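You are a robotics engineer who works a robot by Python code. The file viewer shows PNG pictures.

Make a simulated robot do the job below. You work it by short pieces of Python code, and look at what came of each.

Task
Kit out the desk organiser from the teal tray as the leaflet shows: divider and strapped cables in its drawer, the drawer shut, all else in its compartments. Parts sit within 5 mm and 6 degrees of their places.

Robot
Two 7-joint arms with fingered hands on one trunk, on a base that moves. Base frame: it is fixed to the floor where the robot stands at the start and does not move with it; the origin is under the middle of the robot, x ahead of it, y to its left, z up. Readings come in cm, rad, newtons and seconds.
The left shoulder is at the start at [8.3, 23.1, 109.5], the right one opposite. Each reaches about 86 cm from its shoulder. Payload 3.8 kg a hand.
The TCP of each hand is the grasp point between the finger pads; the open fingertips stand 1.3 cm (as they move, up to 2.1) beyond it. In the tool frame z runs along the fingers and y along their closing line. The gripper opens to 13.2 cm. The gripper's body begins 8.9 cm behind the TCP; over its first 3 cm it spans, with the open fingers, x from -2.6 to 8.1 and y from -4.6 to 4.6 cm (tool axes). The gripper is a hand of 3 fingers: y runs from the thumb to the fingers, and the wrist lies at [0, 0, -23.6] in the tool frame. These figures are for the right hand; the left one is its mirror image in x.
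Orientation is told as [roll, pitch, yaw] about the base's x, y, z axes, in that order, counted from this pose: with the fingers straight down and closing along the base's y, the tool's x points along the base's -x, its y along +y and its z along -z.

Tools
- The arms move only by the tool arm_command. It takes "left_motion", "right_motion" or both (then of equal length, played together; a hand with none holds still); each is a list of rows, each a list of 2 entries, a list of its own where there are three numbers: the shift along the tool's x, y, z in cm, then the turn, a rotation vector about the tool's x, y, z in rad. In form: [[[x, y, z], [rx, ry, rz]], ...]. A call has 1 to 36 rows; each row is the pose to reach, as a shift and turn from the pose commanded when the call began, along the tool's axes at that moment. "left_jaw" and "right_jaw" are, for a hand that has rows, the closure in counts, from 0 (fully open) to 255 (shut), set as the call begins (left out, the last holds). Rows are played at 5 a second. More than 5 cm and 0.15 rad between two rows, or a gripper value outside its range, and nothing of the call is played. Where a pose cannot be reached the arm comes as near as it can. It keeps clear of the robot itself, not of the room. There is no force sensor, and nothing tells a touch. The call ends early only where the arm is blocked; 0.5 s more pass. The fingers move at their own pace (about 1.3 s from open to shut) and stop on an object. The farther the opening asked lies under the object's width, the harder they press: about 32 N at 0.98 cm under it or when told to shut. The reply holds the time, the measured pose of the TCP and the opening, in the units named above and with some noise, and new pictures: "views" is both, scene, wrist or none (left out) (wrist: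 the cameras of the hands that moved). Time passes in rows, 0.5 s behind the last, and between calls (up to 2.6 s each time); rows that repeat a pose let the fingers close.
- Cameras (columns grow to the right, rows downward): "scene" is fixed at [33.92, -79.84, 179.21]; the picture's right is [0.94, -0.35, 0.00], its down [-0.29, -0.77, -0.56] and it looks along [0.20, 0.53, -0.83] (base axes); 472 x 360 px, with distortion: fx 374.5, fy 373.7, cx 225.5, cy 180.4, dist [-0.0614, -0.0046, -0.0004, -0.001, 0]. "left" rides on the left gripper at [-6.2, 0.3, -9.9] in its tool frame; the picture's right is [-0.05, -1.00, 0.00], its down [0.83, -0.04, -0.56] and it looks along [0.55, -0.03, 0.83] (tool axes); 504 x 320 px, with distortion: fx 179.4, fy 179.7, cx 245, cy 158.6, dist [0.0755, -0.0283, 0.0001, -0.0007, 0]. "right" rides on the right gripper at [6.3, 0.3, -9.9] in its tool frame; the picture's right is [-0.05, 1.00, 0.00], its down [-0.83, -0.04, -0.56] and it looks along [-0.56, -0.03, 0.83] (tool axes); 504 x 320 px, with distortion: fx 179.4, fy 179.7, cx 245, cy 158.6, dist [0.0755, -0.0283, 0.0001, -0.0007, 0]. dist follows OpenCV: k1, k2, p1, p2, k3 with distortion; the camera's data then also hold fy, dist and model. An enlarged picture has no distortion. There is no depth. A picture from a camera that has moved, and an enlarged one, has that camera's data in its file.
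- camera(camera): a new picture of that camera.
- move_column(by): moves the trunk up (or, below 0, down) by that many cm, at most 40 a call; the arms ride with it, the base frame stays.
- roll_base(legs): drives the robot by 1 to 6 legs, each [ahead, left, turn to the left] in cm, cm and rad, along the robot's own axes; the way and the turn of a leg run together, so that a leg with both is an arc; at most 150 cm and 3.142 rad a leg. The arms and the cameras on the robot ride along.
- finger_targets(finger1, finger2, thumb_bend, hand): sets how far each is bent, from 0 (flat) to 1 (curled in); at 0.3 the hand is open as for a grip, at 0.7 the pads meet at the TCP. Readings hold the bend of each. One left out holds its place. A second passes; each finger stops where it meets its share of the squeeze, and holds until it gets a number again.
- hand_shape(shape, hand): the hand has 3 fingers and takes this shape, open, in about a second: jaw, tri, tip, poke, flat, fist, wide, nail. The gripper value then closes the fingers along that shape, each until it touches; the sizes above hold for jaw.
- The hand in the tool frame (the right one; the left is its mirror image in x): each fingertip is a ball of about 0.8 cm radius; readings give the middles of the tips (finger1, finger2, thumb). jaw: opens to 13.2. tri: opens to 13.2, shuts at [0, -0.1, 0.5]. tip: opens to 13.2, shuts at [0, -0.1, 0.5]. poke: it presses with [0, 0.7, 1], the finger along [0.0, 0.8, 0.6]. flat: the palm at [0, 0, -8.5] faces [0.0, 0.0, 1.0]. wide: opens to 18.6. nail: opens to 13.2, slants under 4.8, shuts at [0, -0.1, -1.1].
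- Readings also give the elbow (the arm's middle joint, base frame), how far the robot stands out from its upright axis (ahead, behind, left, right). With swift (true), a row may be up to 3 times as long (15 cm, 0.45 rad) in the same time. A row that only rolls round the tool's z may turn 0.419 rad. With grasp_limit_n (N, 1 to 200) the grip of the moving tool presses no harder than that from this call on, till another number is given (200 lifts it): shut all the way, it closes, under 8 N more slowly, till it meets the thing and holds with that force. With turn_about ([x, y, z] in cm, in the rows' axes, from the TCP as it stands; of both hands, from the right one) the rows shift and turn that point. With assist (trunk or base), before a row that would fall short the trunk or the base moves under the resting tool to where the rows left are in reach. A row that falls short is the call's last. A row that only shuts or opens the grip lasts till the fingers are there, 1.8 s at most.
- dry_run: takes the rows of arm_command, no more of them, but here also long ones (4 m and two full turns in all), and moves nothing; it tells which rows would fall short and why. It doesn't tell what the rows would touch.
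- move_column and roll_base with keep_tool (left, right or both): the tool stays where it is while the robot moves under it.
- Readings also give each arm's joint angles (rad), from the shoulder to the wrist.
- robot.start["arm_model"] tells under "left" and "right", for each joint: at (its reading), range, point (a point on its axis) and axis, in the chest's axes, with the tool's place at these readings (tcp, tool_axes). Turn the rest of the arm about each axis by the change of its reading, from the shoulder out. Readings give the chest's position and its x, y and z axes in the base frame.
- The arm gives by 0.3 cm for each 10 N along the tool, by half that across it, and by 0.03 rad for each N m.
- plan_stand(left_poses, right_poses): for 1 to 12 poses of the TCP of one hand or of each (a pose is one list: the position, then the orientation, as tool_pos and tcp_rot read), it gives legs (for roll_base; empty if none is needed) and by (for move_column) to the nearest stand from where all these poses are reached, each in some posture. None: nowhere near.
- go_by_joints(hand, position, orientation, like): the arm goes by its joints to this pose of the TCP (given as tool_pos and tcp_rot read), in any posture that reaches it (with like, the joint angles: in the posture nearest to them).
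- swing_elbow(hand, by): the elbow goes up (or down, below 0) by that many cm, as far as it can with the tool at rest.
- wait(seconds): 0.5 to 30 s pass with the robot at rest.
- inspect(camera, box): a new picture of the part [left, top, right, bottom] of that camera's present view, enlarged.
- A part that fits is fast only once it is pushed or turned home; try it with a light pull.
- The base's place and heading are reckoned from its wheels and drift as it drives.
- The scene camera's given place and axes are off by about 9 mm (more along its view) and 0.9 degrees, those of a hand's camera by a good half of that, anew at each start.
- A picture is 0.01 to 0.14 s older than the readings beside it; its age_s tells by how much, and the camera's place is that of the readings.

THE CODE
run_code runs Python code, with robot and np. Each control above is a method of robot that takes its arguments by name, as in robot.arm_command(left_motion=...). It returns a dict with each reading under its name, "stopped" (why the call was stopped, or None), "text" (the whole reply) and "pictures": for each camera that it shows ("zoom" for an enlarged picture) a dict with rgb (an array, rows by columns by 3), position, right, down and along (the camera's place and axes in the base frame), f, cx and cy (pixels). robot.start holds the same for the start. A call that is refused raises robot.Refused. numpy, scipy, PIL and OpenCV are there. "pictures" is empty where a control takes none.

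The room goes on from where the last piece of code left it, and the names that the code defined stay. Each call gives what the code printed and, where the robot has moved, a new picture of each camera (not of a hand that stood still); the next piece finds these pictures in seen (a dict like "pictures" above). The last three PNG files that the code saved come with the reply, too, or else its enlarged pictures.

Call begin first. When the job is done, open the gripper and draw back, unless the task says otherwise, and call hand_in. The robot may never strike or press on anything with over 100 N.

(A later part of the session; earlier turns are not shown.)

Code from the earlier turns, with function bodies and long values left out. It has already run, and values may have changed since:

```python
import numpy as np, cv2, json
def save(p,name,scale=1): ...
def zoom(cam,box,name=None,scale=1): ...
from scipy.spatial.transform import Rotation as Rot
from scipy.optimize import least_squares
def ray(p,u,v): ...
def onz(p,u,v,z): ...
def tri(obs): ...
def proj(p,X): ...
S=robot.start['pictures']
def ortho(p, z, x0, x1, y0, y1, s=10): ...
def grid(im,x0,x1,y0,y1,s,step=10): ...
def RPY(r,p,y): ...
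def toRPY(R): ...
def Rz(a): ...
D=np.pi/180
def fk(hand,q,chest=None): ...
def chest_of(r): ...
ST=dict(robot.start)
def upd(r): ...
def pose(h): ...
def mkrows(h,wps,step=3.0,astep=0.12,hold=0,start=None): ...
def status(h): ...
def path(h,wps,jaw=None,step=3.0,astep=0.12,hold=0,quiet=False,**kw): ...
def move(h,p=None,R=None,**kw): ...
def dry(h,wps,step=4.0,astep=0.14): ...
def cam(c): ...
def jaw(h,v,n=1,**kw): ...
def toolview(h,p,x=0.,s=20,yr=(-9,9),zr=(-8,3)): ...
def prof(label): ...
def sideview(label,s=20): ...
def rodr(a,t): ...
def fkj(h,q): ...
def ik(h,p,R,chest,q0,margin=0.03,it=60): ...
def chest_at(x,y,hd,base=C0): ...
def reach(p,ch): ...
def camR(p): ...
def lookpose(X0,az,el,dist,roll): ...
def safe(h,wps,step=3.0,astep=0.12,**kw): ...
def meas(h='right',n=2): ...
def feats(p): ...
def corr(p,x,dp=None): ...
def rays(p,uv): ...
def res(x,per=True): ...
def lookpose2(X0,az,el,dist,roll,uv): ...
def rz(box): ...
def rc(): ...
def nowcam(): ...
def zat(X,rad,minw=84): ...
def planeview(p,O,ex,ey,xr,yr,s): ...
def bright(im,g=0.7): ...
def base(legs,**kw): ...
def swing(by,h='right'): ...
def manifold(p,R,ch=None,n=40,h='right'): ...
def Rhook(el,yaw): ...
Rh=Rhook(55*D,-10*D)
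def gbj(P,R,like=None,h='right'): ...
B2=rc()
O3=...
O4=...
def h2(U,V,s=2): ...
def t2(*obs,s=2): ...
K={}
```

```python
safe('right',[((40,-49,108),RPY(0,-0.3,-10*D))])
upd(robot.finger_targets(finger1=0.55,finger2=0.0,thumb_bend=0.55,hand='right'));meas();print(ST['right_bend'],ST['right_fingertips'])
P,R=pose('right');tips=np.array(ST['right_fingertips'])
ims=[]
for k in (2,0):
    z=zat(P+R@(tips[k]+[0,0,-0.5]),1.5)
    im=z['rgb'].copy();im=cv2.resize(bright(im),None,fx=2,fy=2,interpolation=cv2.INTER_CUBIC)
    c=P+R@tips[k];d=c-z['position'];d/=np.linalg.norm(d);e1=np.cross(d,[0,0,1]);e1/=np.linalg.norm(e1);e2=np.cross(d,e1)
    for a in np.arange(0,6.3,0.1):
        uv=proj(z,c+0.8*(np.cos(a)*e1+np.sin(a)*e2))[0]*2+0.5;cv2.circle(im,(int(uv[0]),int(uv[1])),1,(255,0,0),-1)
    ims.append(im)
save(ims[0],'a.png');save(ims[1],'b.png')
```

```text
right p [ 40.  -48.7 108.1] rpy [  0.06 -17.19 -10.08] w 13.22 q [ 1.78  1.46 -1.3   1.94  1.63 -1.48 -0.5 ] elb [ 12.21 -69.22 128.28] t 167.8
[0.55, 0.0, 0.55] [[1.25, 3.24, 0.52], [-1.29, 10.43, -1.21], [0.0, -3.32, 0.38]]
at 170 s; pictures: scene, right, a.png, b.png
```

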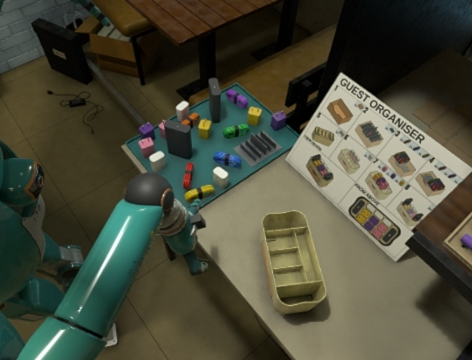

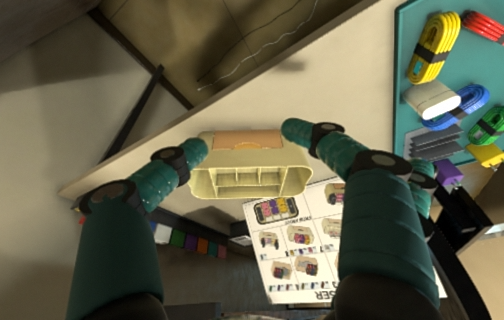

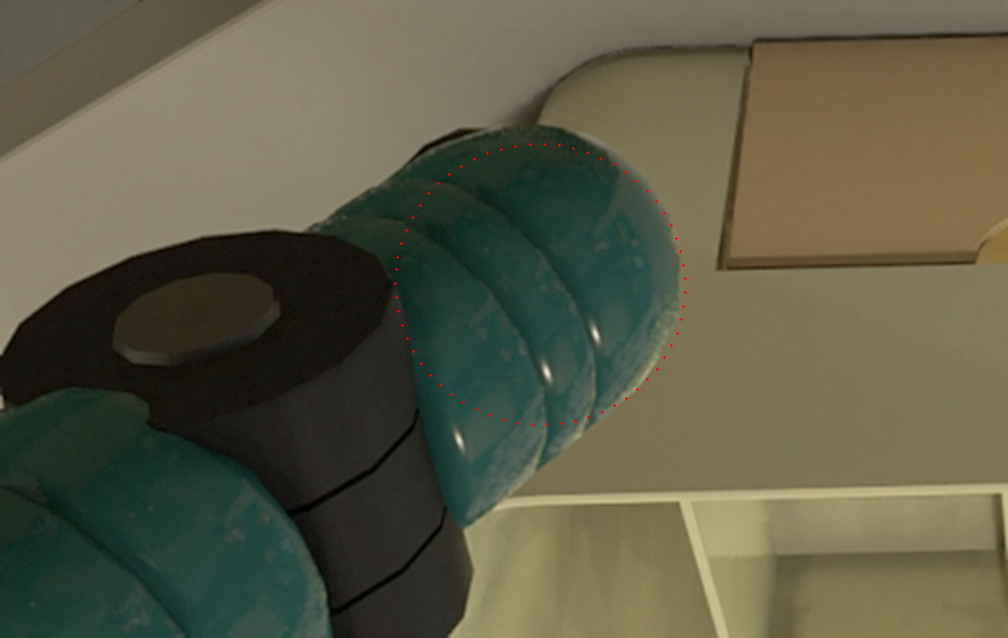

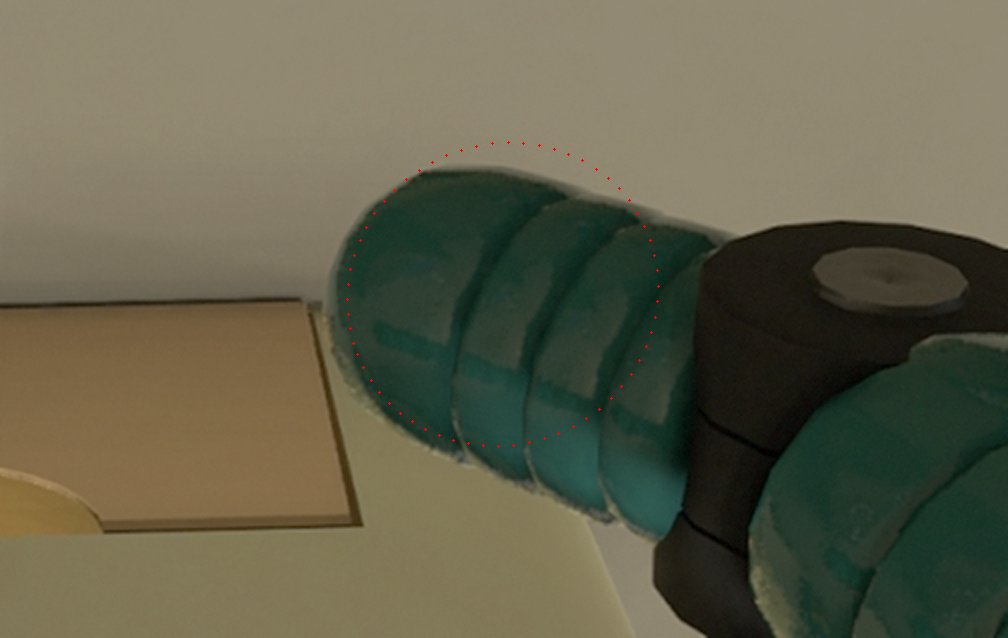

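```python
PSI=np.arctan2(-(57.06-54.25),(57.95-44.84));OF=np.array([55.655,-51.395,87.95]);print(PSI/D)
def W(s,l,h): return OF+Rz(PSI)@np.array([s,l,h])
def toO(X): return Rz(-PSI)@(np.array(X)-OF)
def Rfin(el,yaw): return Rz(yaw)@np.array([[0,-1,0],[-np.sin(el),0,-np.cos(el)],[np.cos(el),0,-np.sin(el)]]).T
upd(robot.finger_targets(finger1=0.35,finger2=0.3,thumb_bend=0.1,hand='right'))
upd(robot.finger_targets(finger2=1.0,hand='right'));meas();print(ST['right_bend'],ST['right_fingertips'])
def tipavg(n=3):
    ts=[];ps=[];Rs=[]
    for i in range(n):
        upd(robot.wait(seconds=0.5));ts.append(ST['right_fingertips']);p,R=pose('right');ps.append(p);Rs.append(R)
    p=np.mean(ps,0);R=Rot.from_matrix(np.array(Rs)).mean().as_matrix()
    ST['right_tool_pos']=list(p);ST['right_tcp_rot']=list(toRPY(R))
    return np.mean(ts,0)
TF=tipavg()[0];print(TF)
Rf=Rfin(14*D,PSI)
def at_tip(X,R): return X-R@TF,R
w1=at_tip(W(-12,0,14),Rf);w2=at_tip(W(-4,0,5.5),Rf)
for w in (w1,w2,at_tip(W(1,0,4.4),Rf),at_tip(W(-9,0,4.4),Rf)):
    q,e,pts=ik('right',*w,chest_of(ST),[1,1,-1,2,1,-1,-2]);print(w[0],q,e,pts[3])
r=dry('right',[w1,w2])
```

```text
-12.0977416985395
[0.35, 0.93, 0.25] [[1.22, 6.59, 0.53], [-1.16, -2.33, -2.96], [0.02, -9.35, -0.59]]
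[1.22 6.59 0.53]
[ 45.23 -47.91 108.47] [ 1.02  1.32 -0.88  2.4   0.12 -1.49 -1.6 ] 0.012790029222521013 [ 11.44 -70.77 114.39]
[ 53.06 -49.59  99.97] [ 0.91  1.14 -0.91  2.03 -0.09 -1.23 -1.6 ] 0.010212592478311898 [ 12.66 -68.55 108.34]
[ 57.94 -50.64  98.87] [ 0.94  1.06 -0.9   1.82 -0.09 -1.09 -1.63] 0.0004213245774251327 [ 14.37 -66.81 107.26]
[ 48.17 -48.54  98.87] [ 0.84  1.17 -0.94  2.19 -0.16 -1.34 -1.55] 0.0037250718035559665 [ 10.97 -69.53 107.94]
every row is in reach
right fingertips at the last pose, as now bent (base frame): [[51.8, -50.6, 93.5], [49.7, -47.7, 103.2], [54.8, -49.9, 109.1]]
at 175 s; pictures: scene, right
```

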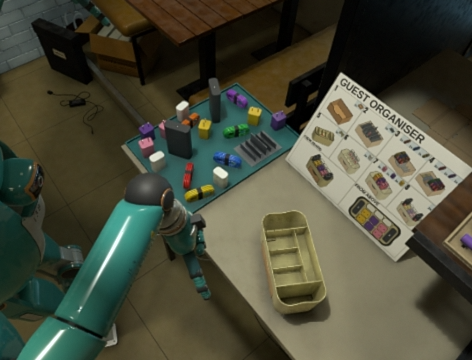

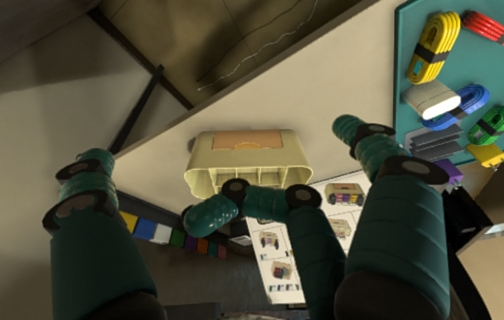

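```python
path('right',[w1,w2])
def servo(P,R,tol=0.06,atol=0.004,n=4,verbose=True):
    for i in range(n):
        p,Rm=meas(n=2);e=np.array(P)-p;a=np.linalg.norm(Rot.from_matrix(Rm.T@R).as_rotvec())
        if verbose: print('  err',e,round(a/D,2))
        if np.linalg.norm(e)<tol and a<atol: return True
        if i<n-1: move('right',P,R,quiet=True)
    return False
TF=tipavg()[0]
servo(*at_tip(W(-2.5,0,5.15),Rf),n=5)
TF=tipavg()[0];P,R=pose('right');print(TF,toO(P+R@TF))
z=zat(W(-1,0,4.6),3.2);save(bright(z['rgb']),'a.png',2)
```

```text
right p [ 53.23 -49.88  99.91] rpy [-76.09   0.    78.32] w 14.31 q [ 1.57  1.26 -1.77  2.03 -0.03 -1.24 -1.09] elb [ 17.22 -66.81 120.98] t 179.5
  err [ 1.31 -0.04 -0.32] 0.42
  err [-0.   -0.2  -0.04] 0.19
  err [-0.05 -0.03 -0.09] 0.19
  err [0.07 0.01 0.05] 0.19
  err [-0.01  0.14 -0.08] 0.54
[1.22 6.59 0.53] [-2.46 -0.1   5.22]
at 190 s; pictures: scene, right, a.png
```

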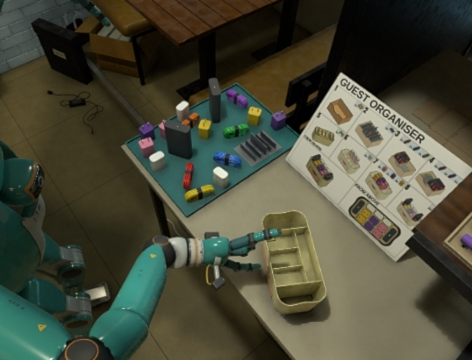

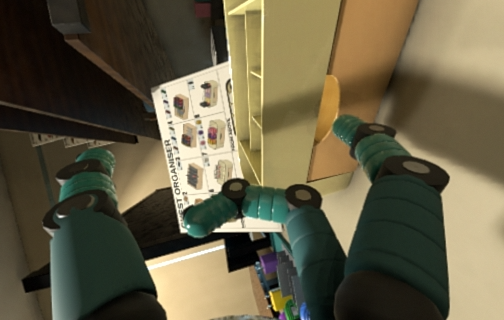

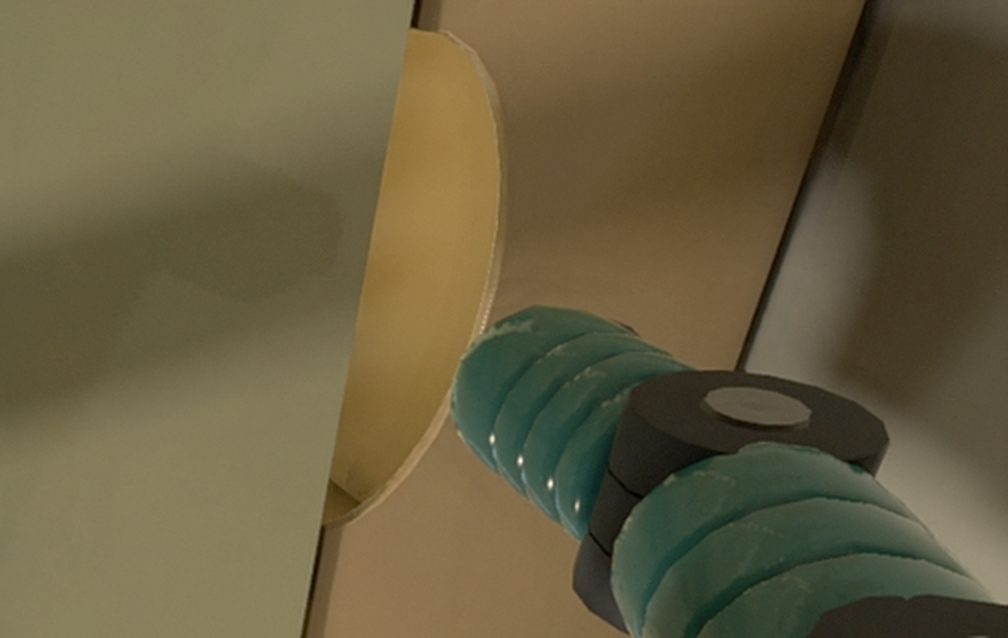

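```python
def overlay(p,lines=(),balls=(),s=2,g=0.7,col=(255,0,0)):
    im=cv2.resize(bright(p['rgb'],g),None,fx=s,fy=s,interpolation=cv2.INTER_CUBIC)
    def dots(Xs,c):
        Xs=np.array(Xs);ok=(Xs-p['position'])@p['along']>1
        for u,v in (proj(p,Xs[ok])+.5)*s-.5:
            if abs(u)<5000 and abs(v)<5000: cv2.circle(im,(int(round(u*8)),int(round(v*8))),8,c,-1,cv2.LINE_AA,3)
    for L in lines:
        c=col
        if isinstance(L,tuple): L,c=L
        L=np.array(L,float)
        if len(L)==1: dots(L,c);continue
        for a,b in zip(L[:-1],L[1:]):
            n=max(2,int(np.linalg.norm(b-a)/0.2));dots(np.linspace(a,b,n),c)
    for c,r in balls:
        d=c-p['position'];d=d/np.linalg.norm(d);e1=np.cross(d,[0.1,0,1]);e1/=np.linalg.norm(e1);e2=np.cross(d,e1)
        dots([c+r*(np.cos(a)*e1+np.sin(a)*e2) for a in np.arange(0,6.28,0.15)],(0,255,255))
    return im
def tipsW(): 
    P,R=pose('right');return [P+R@np.array(t) for t in ST['right_fingertips']]
Rn=(2.65**2+1.65**2)/(2*1.65)
notch=[W(0.17,l,3.7+Rn-np.sqrt(Rn**2-l*l)) for l in np.linspace(-2.65,2.65,15)]
cav=[W(0,-6.7,0),W(0,-6.7,5.43),W(0,6.7,5.43),W(0,6.7,0)]
save(overlay(z,[notch,cav,[W(.15,-6.6,.08),W(.15,6.6,.08)]],[(tipsW()[0],0.76)]),'a.png')
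```

```text
at 190 s; pictures: a.png
```

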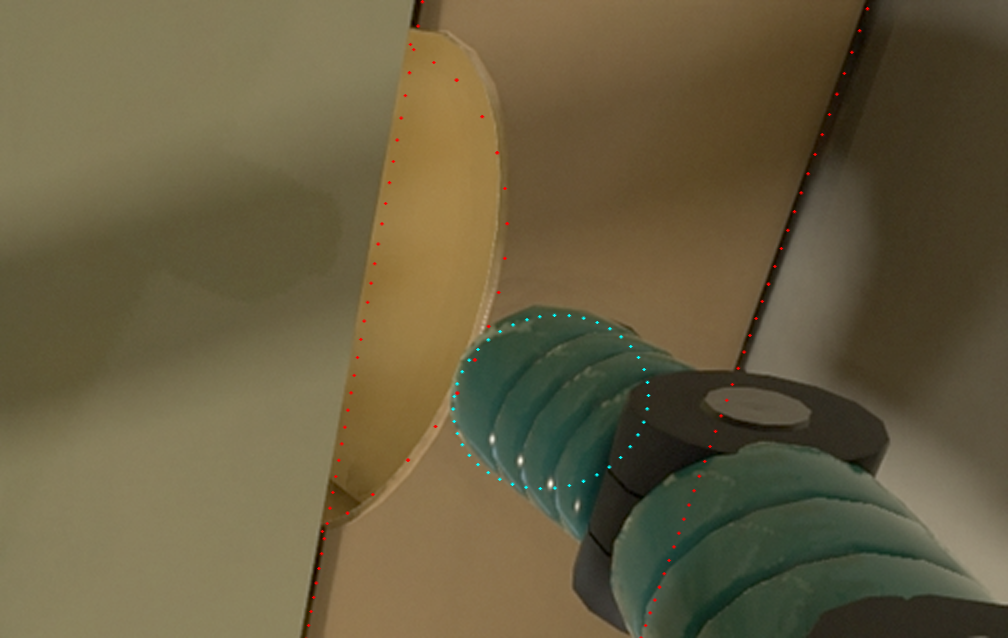

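```python
def tipO(k=0): return toO(tipsW()[k])
servo(*at_tip(W(-1.1,0,4.88),Rf),tol=0.07,atol=0.01,n=4);print(tipO())
move('right',*at_tip(W(0.9,0,4.43),Rf),step=0.4);meas();print(tipO(),ST['right_fingertips'][0])
z=zat(W(-0.5,0,4.6),3.2)
save(overlay(z,[notch,cav,[W(.15,-6.6,.08),W(.15,6.6,.08)]],[(tipsW()[0],0.76)]),'a.png')
```

```text
err [ 1.36 -0.16 -0.35] 0.54
  err [-0.08 -0.03 -0.05] 0.07
  err [0.01 0.07 0.22] 0.07
  err [ 0.17 -0.11 -0.08] 0.07
[-1.29  0.06  4.96]
right p [ 57.85 -50.43  99.08] rpy [-75.97   0.06  77.86] w 14.25 q [ 1.55  1.18 -1.75  1.84 -0.02 -1.13 -1.09] elb [ 18.74 -65.22 120.3 ] t 197.3
[1.01 0.12 4.65] [1.18, 6.53, 0.58]
at 198 s; pictures: scene, right, a.png
```

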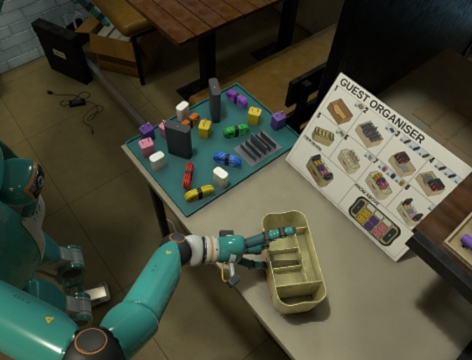

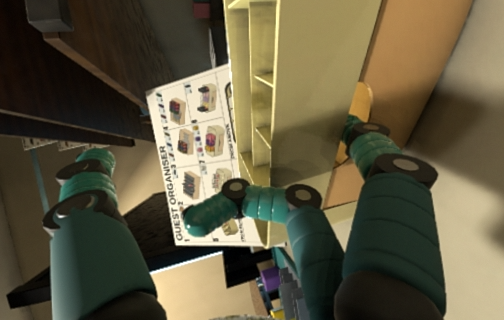

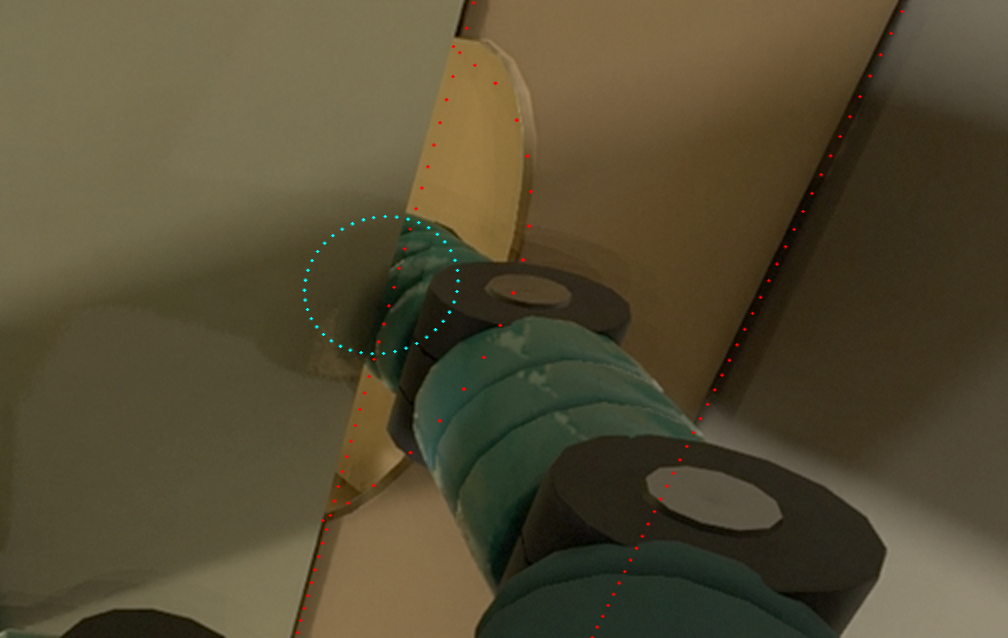

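```python
def rel(dO,step=0.5,frame=None,**kw):
    # shift given in organiser axes (s,l,h), relative to the commanded pose
    P,R=pose('right');d=Rz(PSI if frame is None else frame)@np.array(dO,float)
    return move('right',P+d,R,step=step,**kw)
rel([0,-0.1,-0.5],step=0.15,quiet=True);meas();print(tipO(),ST['right_fingertips'][0])
rel([-2,0,0],step=0.3,quiet=True);meas();print(tipO(),ST['right_fingertips'][0])
z=zat(W(-1.5,0,4.6),4)
save(overlay(z,[notch,cav,[W(.15,-6.6,.08),W(.15,6.6,.08)]],[(tipsW()[0],0.76)]),'a.png')
```

```text
[1.21 0.08 4.66] [1.17, 6.3, 0.74]
[-1.19  0.05  4.53] [1.23, 6.47, 0.33]
at 204 s; pictures: scene, right, a.png
```

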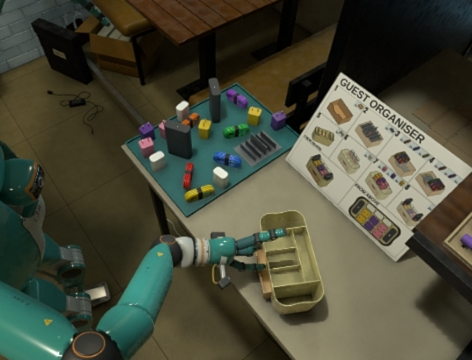

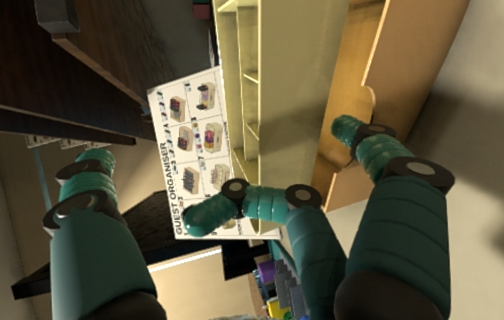

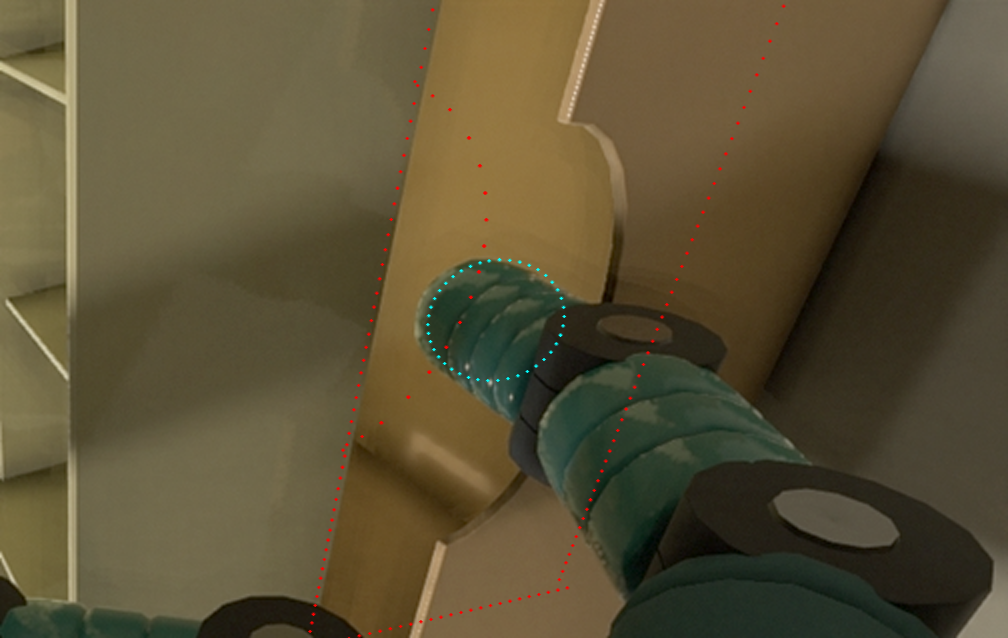

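```python
rel([-3.8,0,0],step=0.4,quiet=True);meas();print(tipO(),ST['right_fingertips'][0])
z=zat(W(-3,0,3.6),7)
save(overlay(z,[cav],[(tipsW()[0],0.76)]),'a.png')
zoom('scene',[232,205,332,315],'b.png',2)
```

```text
[-4.65  0.02  4.53] [1.15, 6.43, 0.72]
at 207 s; pictures: scene, right, a.png, b.png
```

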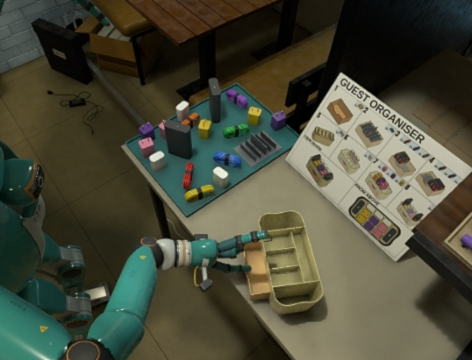

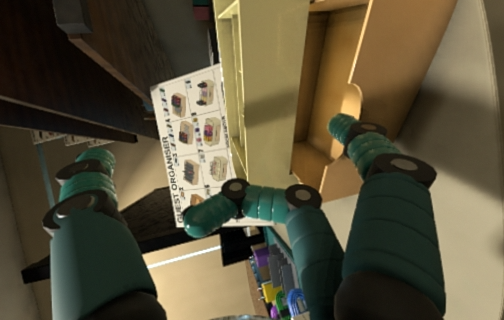

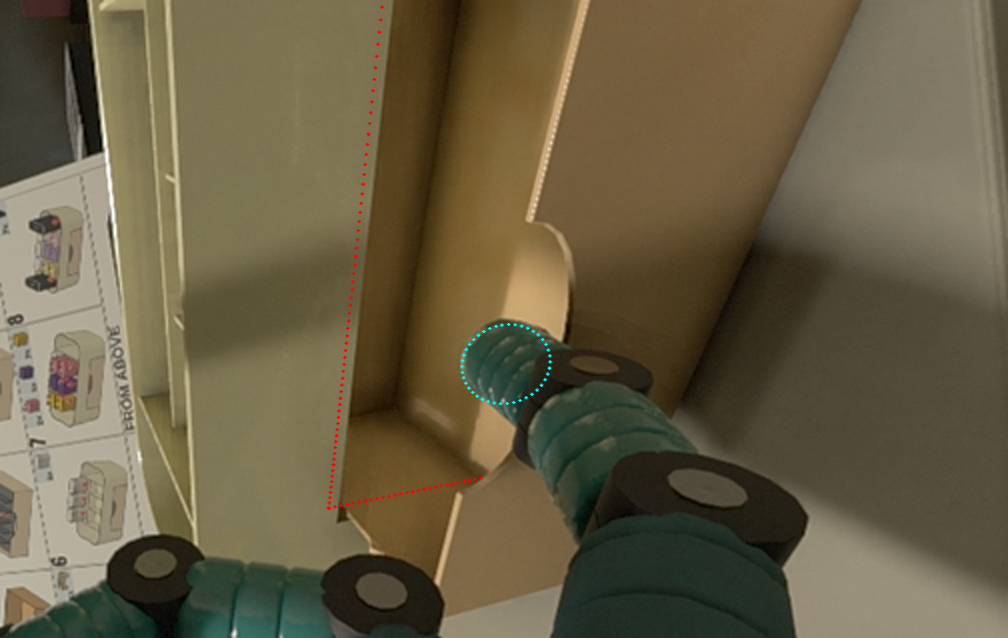

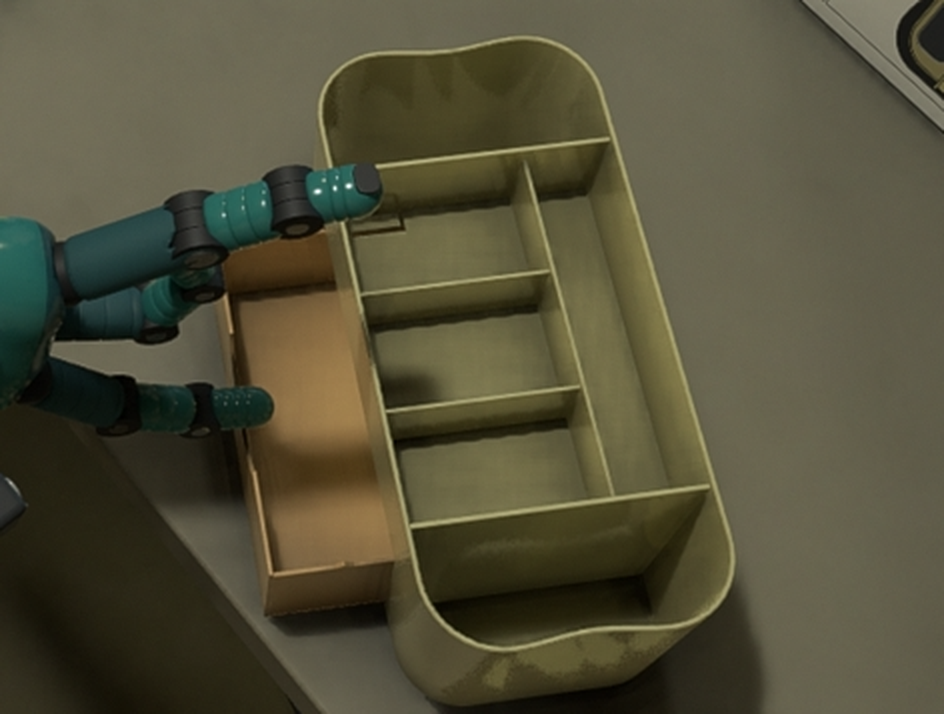

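```python
def onh(p,U,V,h,s=2): return toO(onz(p,*h2(U,V,s),OF[2]+h))
print('rear inner bottom',onh(z,398,410,0.25),onh(z,458,10,0.25))
print('front top',onh(z,455,493,5.3),onh(z,528,218,5.3),onh(z,580,5,5.3))
print('cavity top',onh(z,338,520,5.45),onh(z,388,5,5.45))
sc=cam('scene')
a=S['scene']['rgb'][195:325,230:345];b=sc['rgb'][195:325,230:345]
m=np.stack([cv2.cvtColor(a,7),cv2.cvtColor(b,7),cv2.cvtColor(b,7)],2)
save(cv2.resize(bright(m),None,fx=6,fy=6,interpolation=cv2.INTER_CUBIC),'a.png')
```

```text
rear inner bottom [4.79 6.55 0.25] [ 5.1  -6.05  0.25]
front top [-5.08  2.66  5.3 ] [-5.19 -2.82  5.3 ] [-5.16 -5.52  5.3 ]
cavity top [-0.71  6.66  5.45] [-0.29 -5.89  5.45]
at 207 s; pictures: a.png
```

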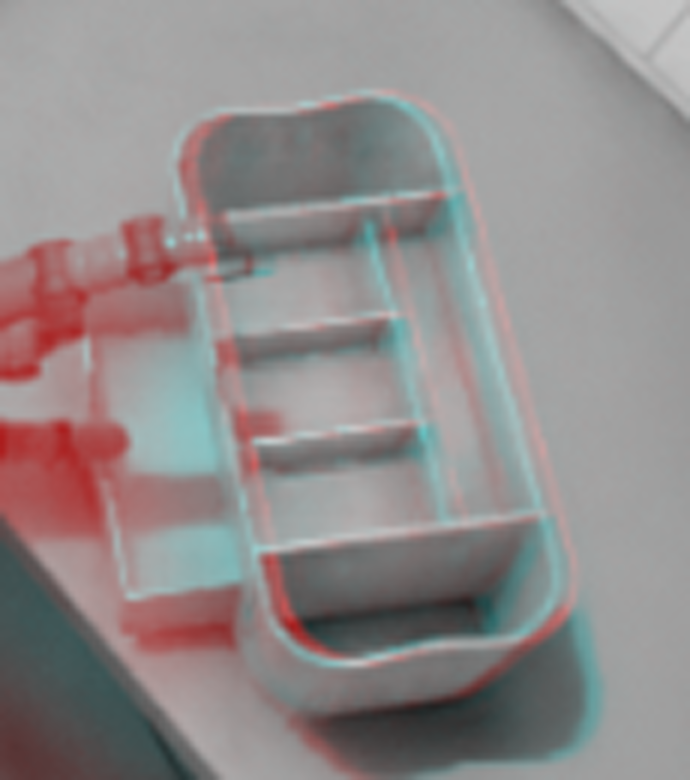

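```python
box=[232,205,332,315]
za=zoom('scene',box)
rel([-1.0,0,0],step=0.25,quiet=True);meas();print(tipO(),ST['right_fingertips'][0])
zb=zoom('scene',box)
def diffim(a,b,s=2):
    a=cv2.cvtColor(a['rgb'],7);b=cv2.cvtColor(b['rgb'],7);return cv2.resize(bright(np.stack([a,b,b],2)),None,fx=s,fy=s,interpolation=cv2.INTER_CUBIC)
save(diffim(za,zb),'a.png')
```

```text
[-5.72 -0.01  4.55] [1.16, 6.38, 0.57]
at 210 s; pictures: scene, right, a.png
```

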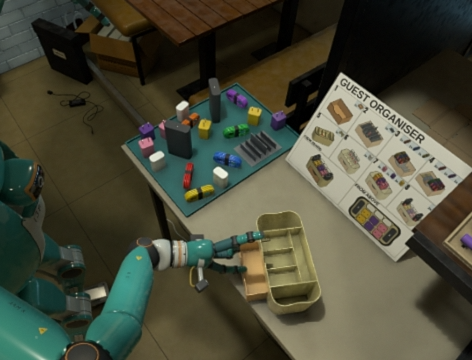

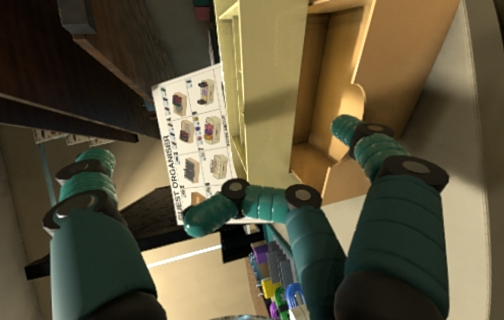

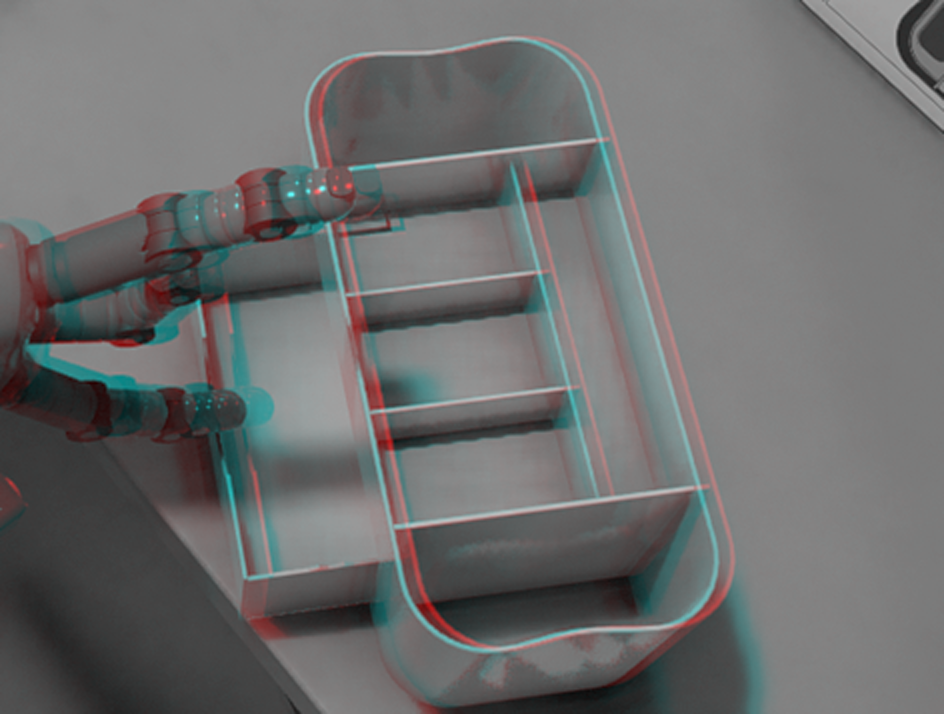

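```python
rel([0,0,1.5],step=0.5,quiet=True)
rel([-3,0,9],step=2,quiet=True)
upd(robot.hand_shape(shape='jaw',hand='right'));jaw('right',0)
Rv=RPY(0,0,PSI)
if safe('right',[(W(-9,0,20),None),(W(-8,0,17),Rv)]):
    meas();V1=zat(W(-2,0,6),9);save(bright(V1['rgb']),'a.png',2)
if safe('right',[(W(-13,0,12),RPY(0,-0.35,PSI))]):
    meas();V2=zat(W(-3,0,5),7.5);save(bright(V2['rgb']),'b.png',2)
```

```text
right p [ 47.83 -49.45 105.19] rpy [  0.17   0.11 -12.15] w 13.06 q [ 1.76  1.12 -1.32  1.25  1.76 -1.67 -0.83] elb [ 20.74 -61.79 125.51] t 217.7
right p [ 43.08 -48.63  99.87] rpy [ -0.17 -20.   -11.63] w 13.06 q [ 1.62  1.39 -1.33  1.94  1.42 -1.33 -0.41] elb [ 14.38 -68.61 124.33] t 219.8
at 221 s; pictures: scene, right, a.png, b.png
```

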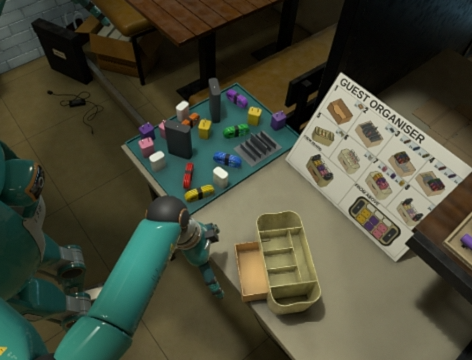

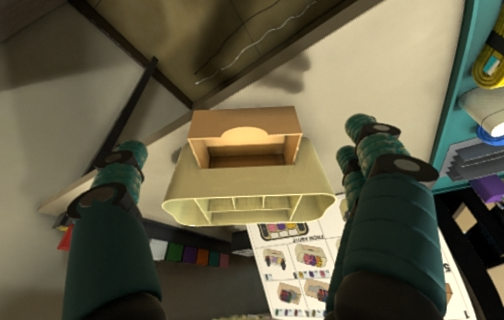

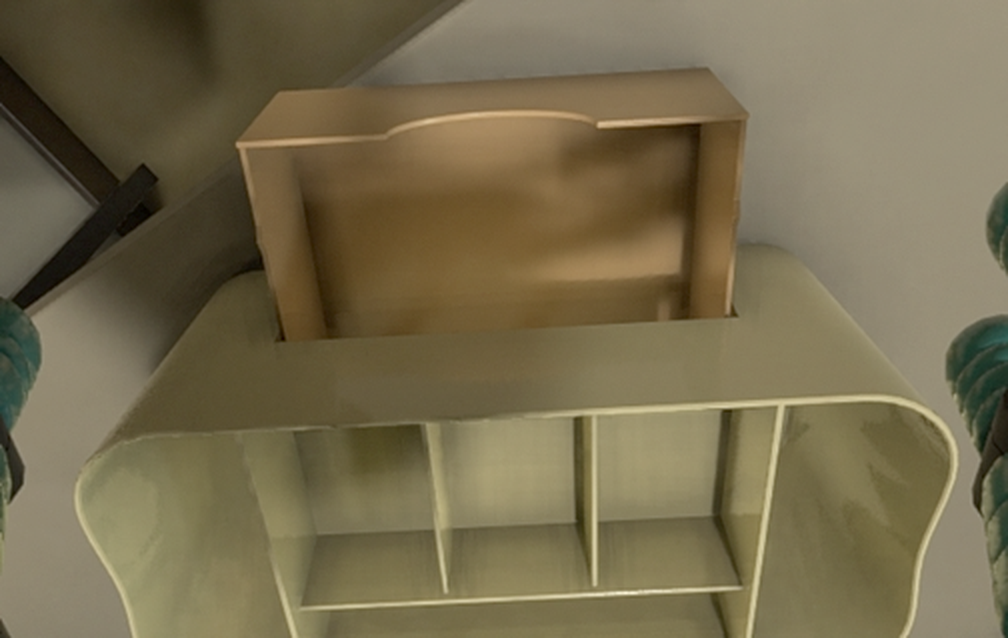

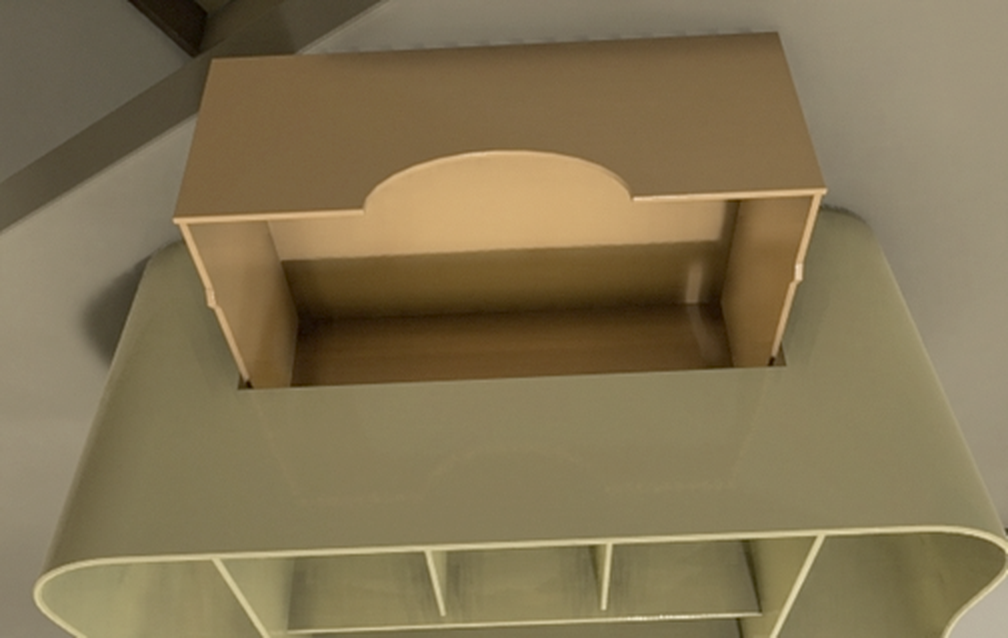

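```python
K={}
K['cavR']=t2((V1,275,342),(V2,238,390));K['cavL']=t2((V1,739,316),(V2,787,365))
K['topR']=t2((V1,237,146),(V2,173,220));K['topL']=t2((V1,749,117),(V2,828,191))
K['botR']=t2((V1,279,93),(V2,211,60));K['botL']=t2((V1,709,69),(V2,778,32))
K['nubR']=t2((V1,260,246),(V2,210,298));K['nubL']=t2((V1,739,213),(V2,799,272))
K['rimR']=t2((V1,237,433),(V2,216,557));K['rimL']=t2((V1,782,403),(V2,822,535))
K['d1f']=t2((V1,427,423),(V2,428,550));K['d2f']=t2((V1,594,414),(V2,610,541))
K['d1b']=t2((V1,446,594),(V2,443,615));K['d2b']=t2((V1,595,588),(V2,604,610))
K['midR']=t2((V1,302,608),(V2,287,632));K['midL']=t2((V1,741,588),(V2,762,613))
for k,v in K.items(): print(k,toO(v[0]),v[1])
print('rear',onh(V2,299,320,0.3),onh(V2,722,302,0.3))
print('edge',onh(V2,300,55,0),onh(V2,5,235,0),onh(V1,465,0,0),onh(V1,25,312,0))
```

```text
cavR [-1.44 -6.56  5.74] [0.05, 0.05]
cavL [-1.54  6.7   5.7 ] [0.04, 0.04]
topR [-7.04 -6.54  5.29] [0.03, 0.03]
topL [-7.12  6.52  5.33] [0.05, 0.05]
botR [-6.96 -6.53  0.24] [0.02, 0.02]
botL [-6.97  6.53  0.17] [0.02, 0.02]
nubR [-4.1  -6.63  4.98] [0.03, 0.03]
nubL [-4.47  6.52  5.22] [0.03, 0.03]
rimR [-1.47 -6.52 10.09] [0.1, 0.1]
rimL [-1.67  6.64 10.17] [0.02, 0.02]
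d1f [-1.54 -1.87 10.13] [0.07, 0.07]
d2f [-1.53  2.13 10.06] [0.01, 0.01]
d1b [ 6.01 -2.16  8.71] [0.05, 0.05]
d2b [6.   2.39 8.72] [0.05, 0.05]
midR [ 5.97 -6.53  9.05] [0.02, 0.02]
midL [6.01 6.78 8.96] [0.07, 0.07]
rear [ 2.99 -6.41  0.3 ] [2.94 6.61 0.3 ]
edge [-6.8  -4.49  0.  ] [ -1.08 -13.9    0.  ] [-9.26 -0.71  0.  ] [  0.22 -17.05   0.  ]
at 221 s; pictures: none, as the robot has not moved
```

```python
Xc=W(-2,6.5,3.5)
P,R=lookpose(Xc,PSI-50*D,22*D,24,0);print(toO(P),toRPY(R)/D,[toO(P+R@np.array(t)) for t in [(0,8.4,1),(0,-8.4,1),(8.1,0,-9)]])
q,e,pts=ik('right',P,R,chest_of(ST),ST['right_joint angles']);print(q,e,pts[3])
dry('right',[(W(-14,6,14),None),(P,R)])
```

```text
[-9.44 15.47  7.83] [ -1.99 -34.22 -58.59] [array([-2.88, 20.7 ,  6.77]), array([-15.28,   9.38,   7.25]), array([-17.31,  24.21,  10.72])]
[ 1.74  0.6  -1.45  1.35  1.17 -1.77  0.56] 0.03946455187621074 [ 27.6  -47.56 119.7 ]
every row is in reach
right fingertips at the last pose, as now bent (base frame): [[55.6, -30.0, 94.5], [56.7, -31.8, 95.7], [43.2, -38.3, 95.6]]
at 221 s; pictures: scene
```

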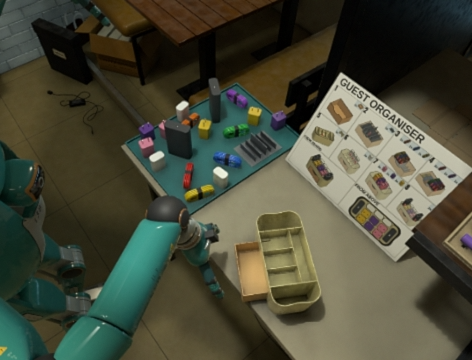

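```python
path('right',[(W(-14,6,14),None),(P,R)]);meas()
V3=zat(W(-2.5,6.5,3),4.2);save(bright(V3['rgb'][::-1,::-1]),'a.png',2)
```

```text
right p [ 49.47 -34.37  95.97] rpy [ -1.95 -34.32 -58.84] w 13.06 q [ 1.76  0.6  -1.49  1.37  1.2  -1.75  0.58] elb [ 27.58 -47.55 120.41] t 223.8
at 225 s; pictures: scene, right, a.png
```

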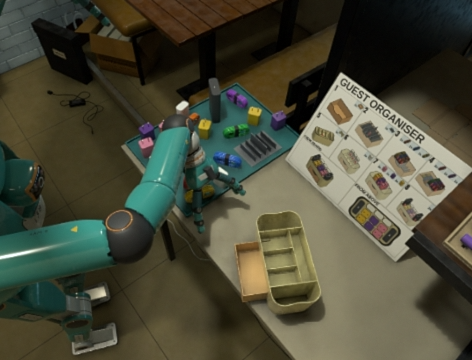

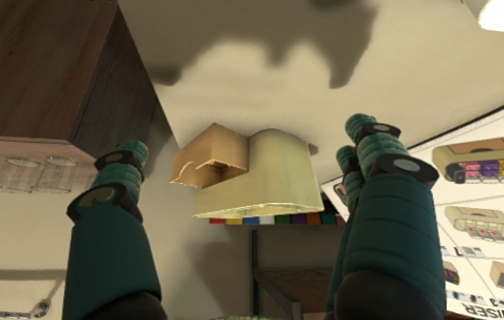

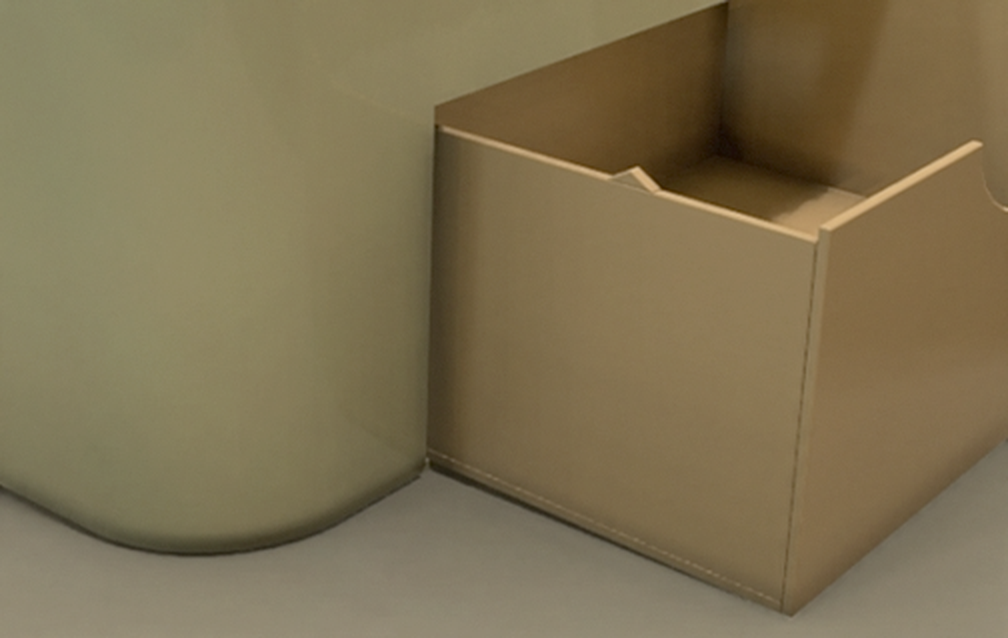

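```python
def fl(p,U,V): return (p,p['rgb'].shape[1]*2-1-U,p['rgb'].shape[0]*2-1-V)
for k,obs in dict(cavL=[(V1,739,316),(V2,787,365),fl(V3,435,106)],topL=[(V1,749,117),(V2,828,191),fl(V3,829,231)],botL=[(V1,709,69),(V2,778,32),fl(V3,792,616)]).items():
    X,e=t2(*obs);print(k,toO(X),e)
def onl(p,U,V,l):
    o,d=ray(p,*h2(U,V));o=toO(o);d=Rz(-PSI)@d;return o+d*(l-o[1])/d[1]
for k,uv in dict(wallback=(440,130),wallfront=(815,241),nub=(636,169),botback=(430,461),botfront=(785,611),bodybot=(424,472)).items(): print(k,onl(*fl(V3,*uv),6.52 if k!='bodybot' else 6.7))
```

```text
cavL [-1.43  6.75  5.56] [0.05, 0.06, 0.03]
topL [-7.08  6.55  5.19] [0.05, 0.09, 0.08]
botL [-6.95  6.56  0.05] [0.02, 0.06, 0.06]
wallback [-1.31  6.52  5.12]
wallfront [-6.96  6.52  4.96]
nub [-4.46  6.52  5.27]
botback [-1.02  6.52  0.1 ]
botfront [-6.88  6.52  0.01]
bodybot [-1.07  6.7   0.01]
at 225 s; pictures: none, as the robot has not moved
```

```python
OF=W(-1.47,0.08,0);PSI=PSI+0.3*D
upd(robot.finger_targets(finger1=0.21,finger2=0.21,thumb_bend=0.22,hand='right'));upd(robot.wait(seconds=0.5));T=np.array(ST['right_fingertips']);print(T)
def pushpose(s,h,pitch=-25*D):
    def f(g):
        R=RPY(0,pitch,PSI+g[0]);a=Rz(-PSI)@R@T[1];b=Rz(-PSI)@R@T[2];return [(a[0]+0.76)-(b[0]+0.84)]
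    g=least_squares(f,[0]).x[0];R=RPY(0,pitch,PSI+g);a=Rz(-PSI)@R@T[1];b=Rz(-PSI)@R@T[2];a0=Rz(-PSI)@R@T[0]
    return W(s-b[0]-0.84,-((a[1]+a0[1])/2+b[1])/2,h-b[2]),R
P,R=pushpose(-1.0,3.3);print(toRPY(R)/D,[toO(P+R@t) for t in T])
safe('right',[(W(-12,12,14),None),pushpose(-4,14),pushpose(-2.0,9)])
servo(*pushpose(-1.5,6.5),tol=0.2,atol=0.02,n=3)
move('right',*pushpose(-1.0,3.3),step=0.8);print([toO(t) for t in tipsW()])
```

```text
[[ 1.21  8.37  0.14]
 [-1.2   8.36  0.07]
 [ 0.02 -8.43 -0.06]]
[  0.   -25.    -8.12] [array([-3.91,  8.32,  2.62]), array([-1.76,  8.45,  3.7 ]), array([-1.84, -8.38,  3.3 ])]
right p [ 51.3  -50.38  96.71] rpy [ -0.11 -25.04  -8.14] w 15.27 q [ 1.65  1.27 -1.49  1.66  1.36 -1.1  -0.58] elb [ 17.14 -66.07 123.71] t 229.3
  err [ 0.17 -0.04 -2.3 ] 0.17
  err [0.11 0.01 0.14] 0.17
right p [ 52.   -50.54  91.6 ] rpy [  0.   -25.1   -8.25] w 15.31 q [ 1.59  1.22 -1.54  1.62  1.3  -1.01 -0.55] elb [ 18.54 -65.37 121.44] t 233.1
[array([-3.82,  8.28,  3.06]), array([-1.69,  8.42,  4.1 ]), array([-1.8 , -8.41,  3.7 ])]
at 233 s; pictures: scene, right
```

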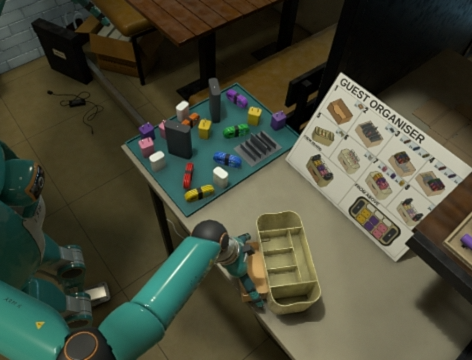

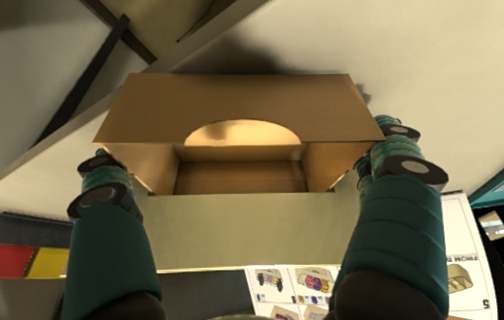

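```python
za=zoom('scene',box)
rel([3.0,0,0],step=0.3);print([toO(t) for t in tipsW()])
zb=zoom('scene',box);save(diffim(za,zb),'a.png')
```

```text
right p [ 54.78 -51.02  91.29] rpy [  0.   -25.1   -8.25] w 14.99 q [ 1.58  1.15 -1.52  1.47  1.34 -1.   -0.65] elb [ 19.74 -64.25 120.35] t 235.5
[array([-1.01,  8.38,  2.75]), array([1.15, 8.55, 3.72]), array([ 0.99, -8.07,  3.52])]
at 236 s; pictures: scene, right, a.png
```

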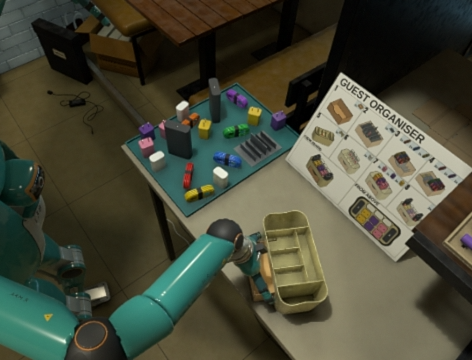

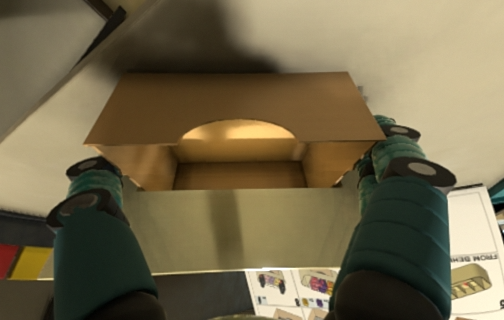

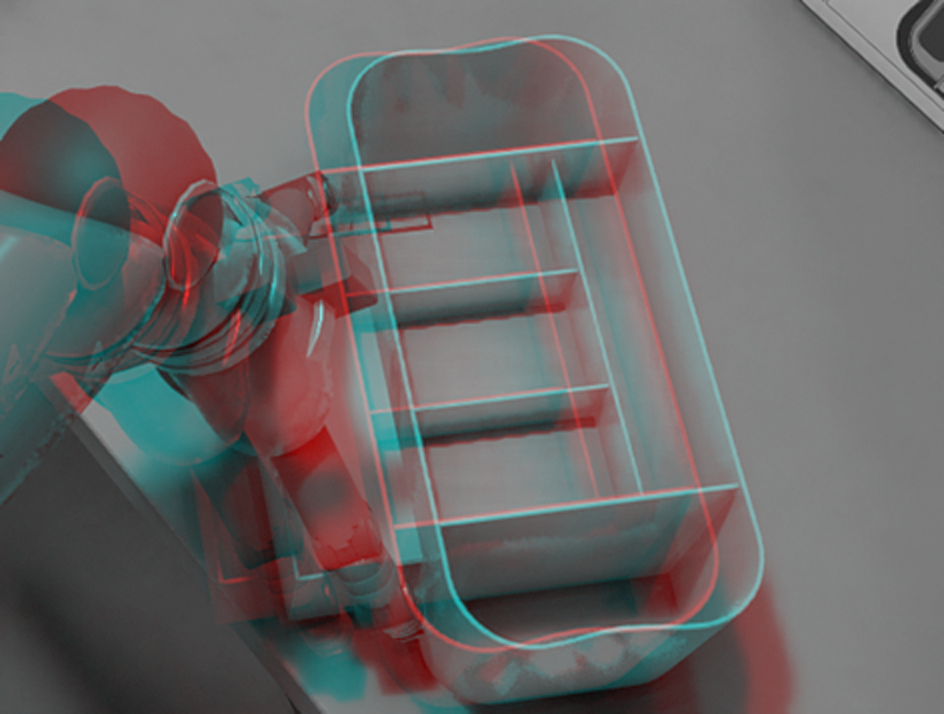

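```python
rel([2.0,0,0.15],step=0.3,quiet=True);print([toO(t) for t in tipsW()])
rel([0,0,0.8],step=0.4,quiet=True);rel([-1,0,2],step=1,quiet=True);rel([-3,0,9],step=2,quiet=True)
upd(robot.hand_shape(shape='jaw',hand='right'));jaw('right',0)
if safe('right',[(W(-4,0,16),RPY(0,-0.05,PSI))]):
    meas();V1=zat(W(2,0,6),9);save(bright(V1['rgb']),'a.png',2)
```

```text
[array([1.01, 8.33, 3.02]), array([3.16, 8.51, 3.99]), array([ 3.01, -8.12,  3.79])]
right p [ 50.4  -49.68 103.92] rpy [  0.06  -2.81 -11.92] w 13.2 q [ 1.81  1.08 -1.45  1.18  1.78 -1.56 -0.89] elb [ 21.8  -60.69 126.16] t 243.1
at 244 s; pictures: scene, right, a.png
```

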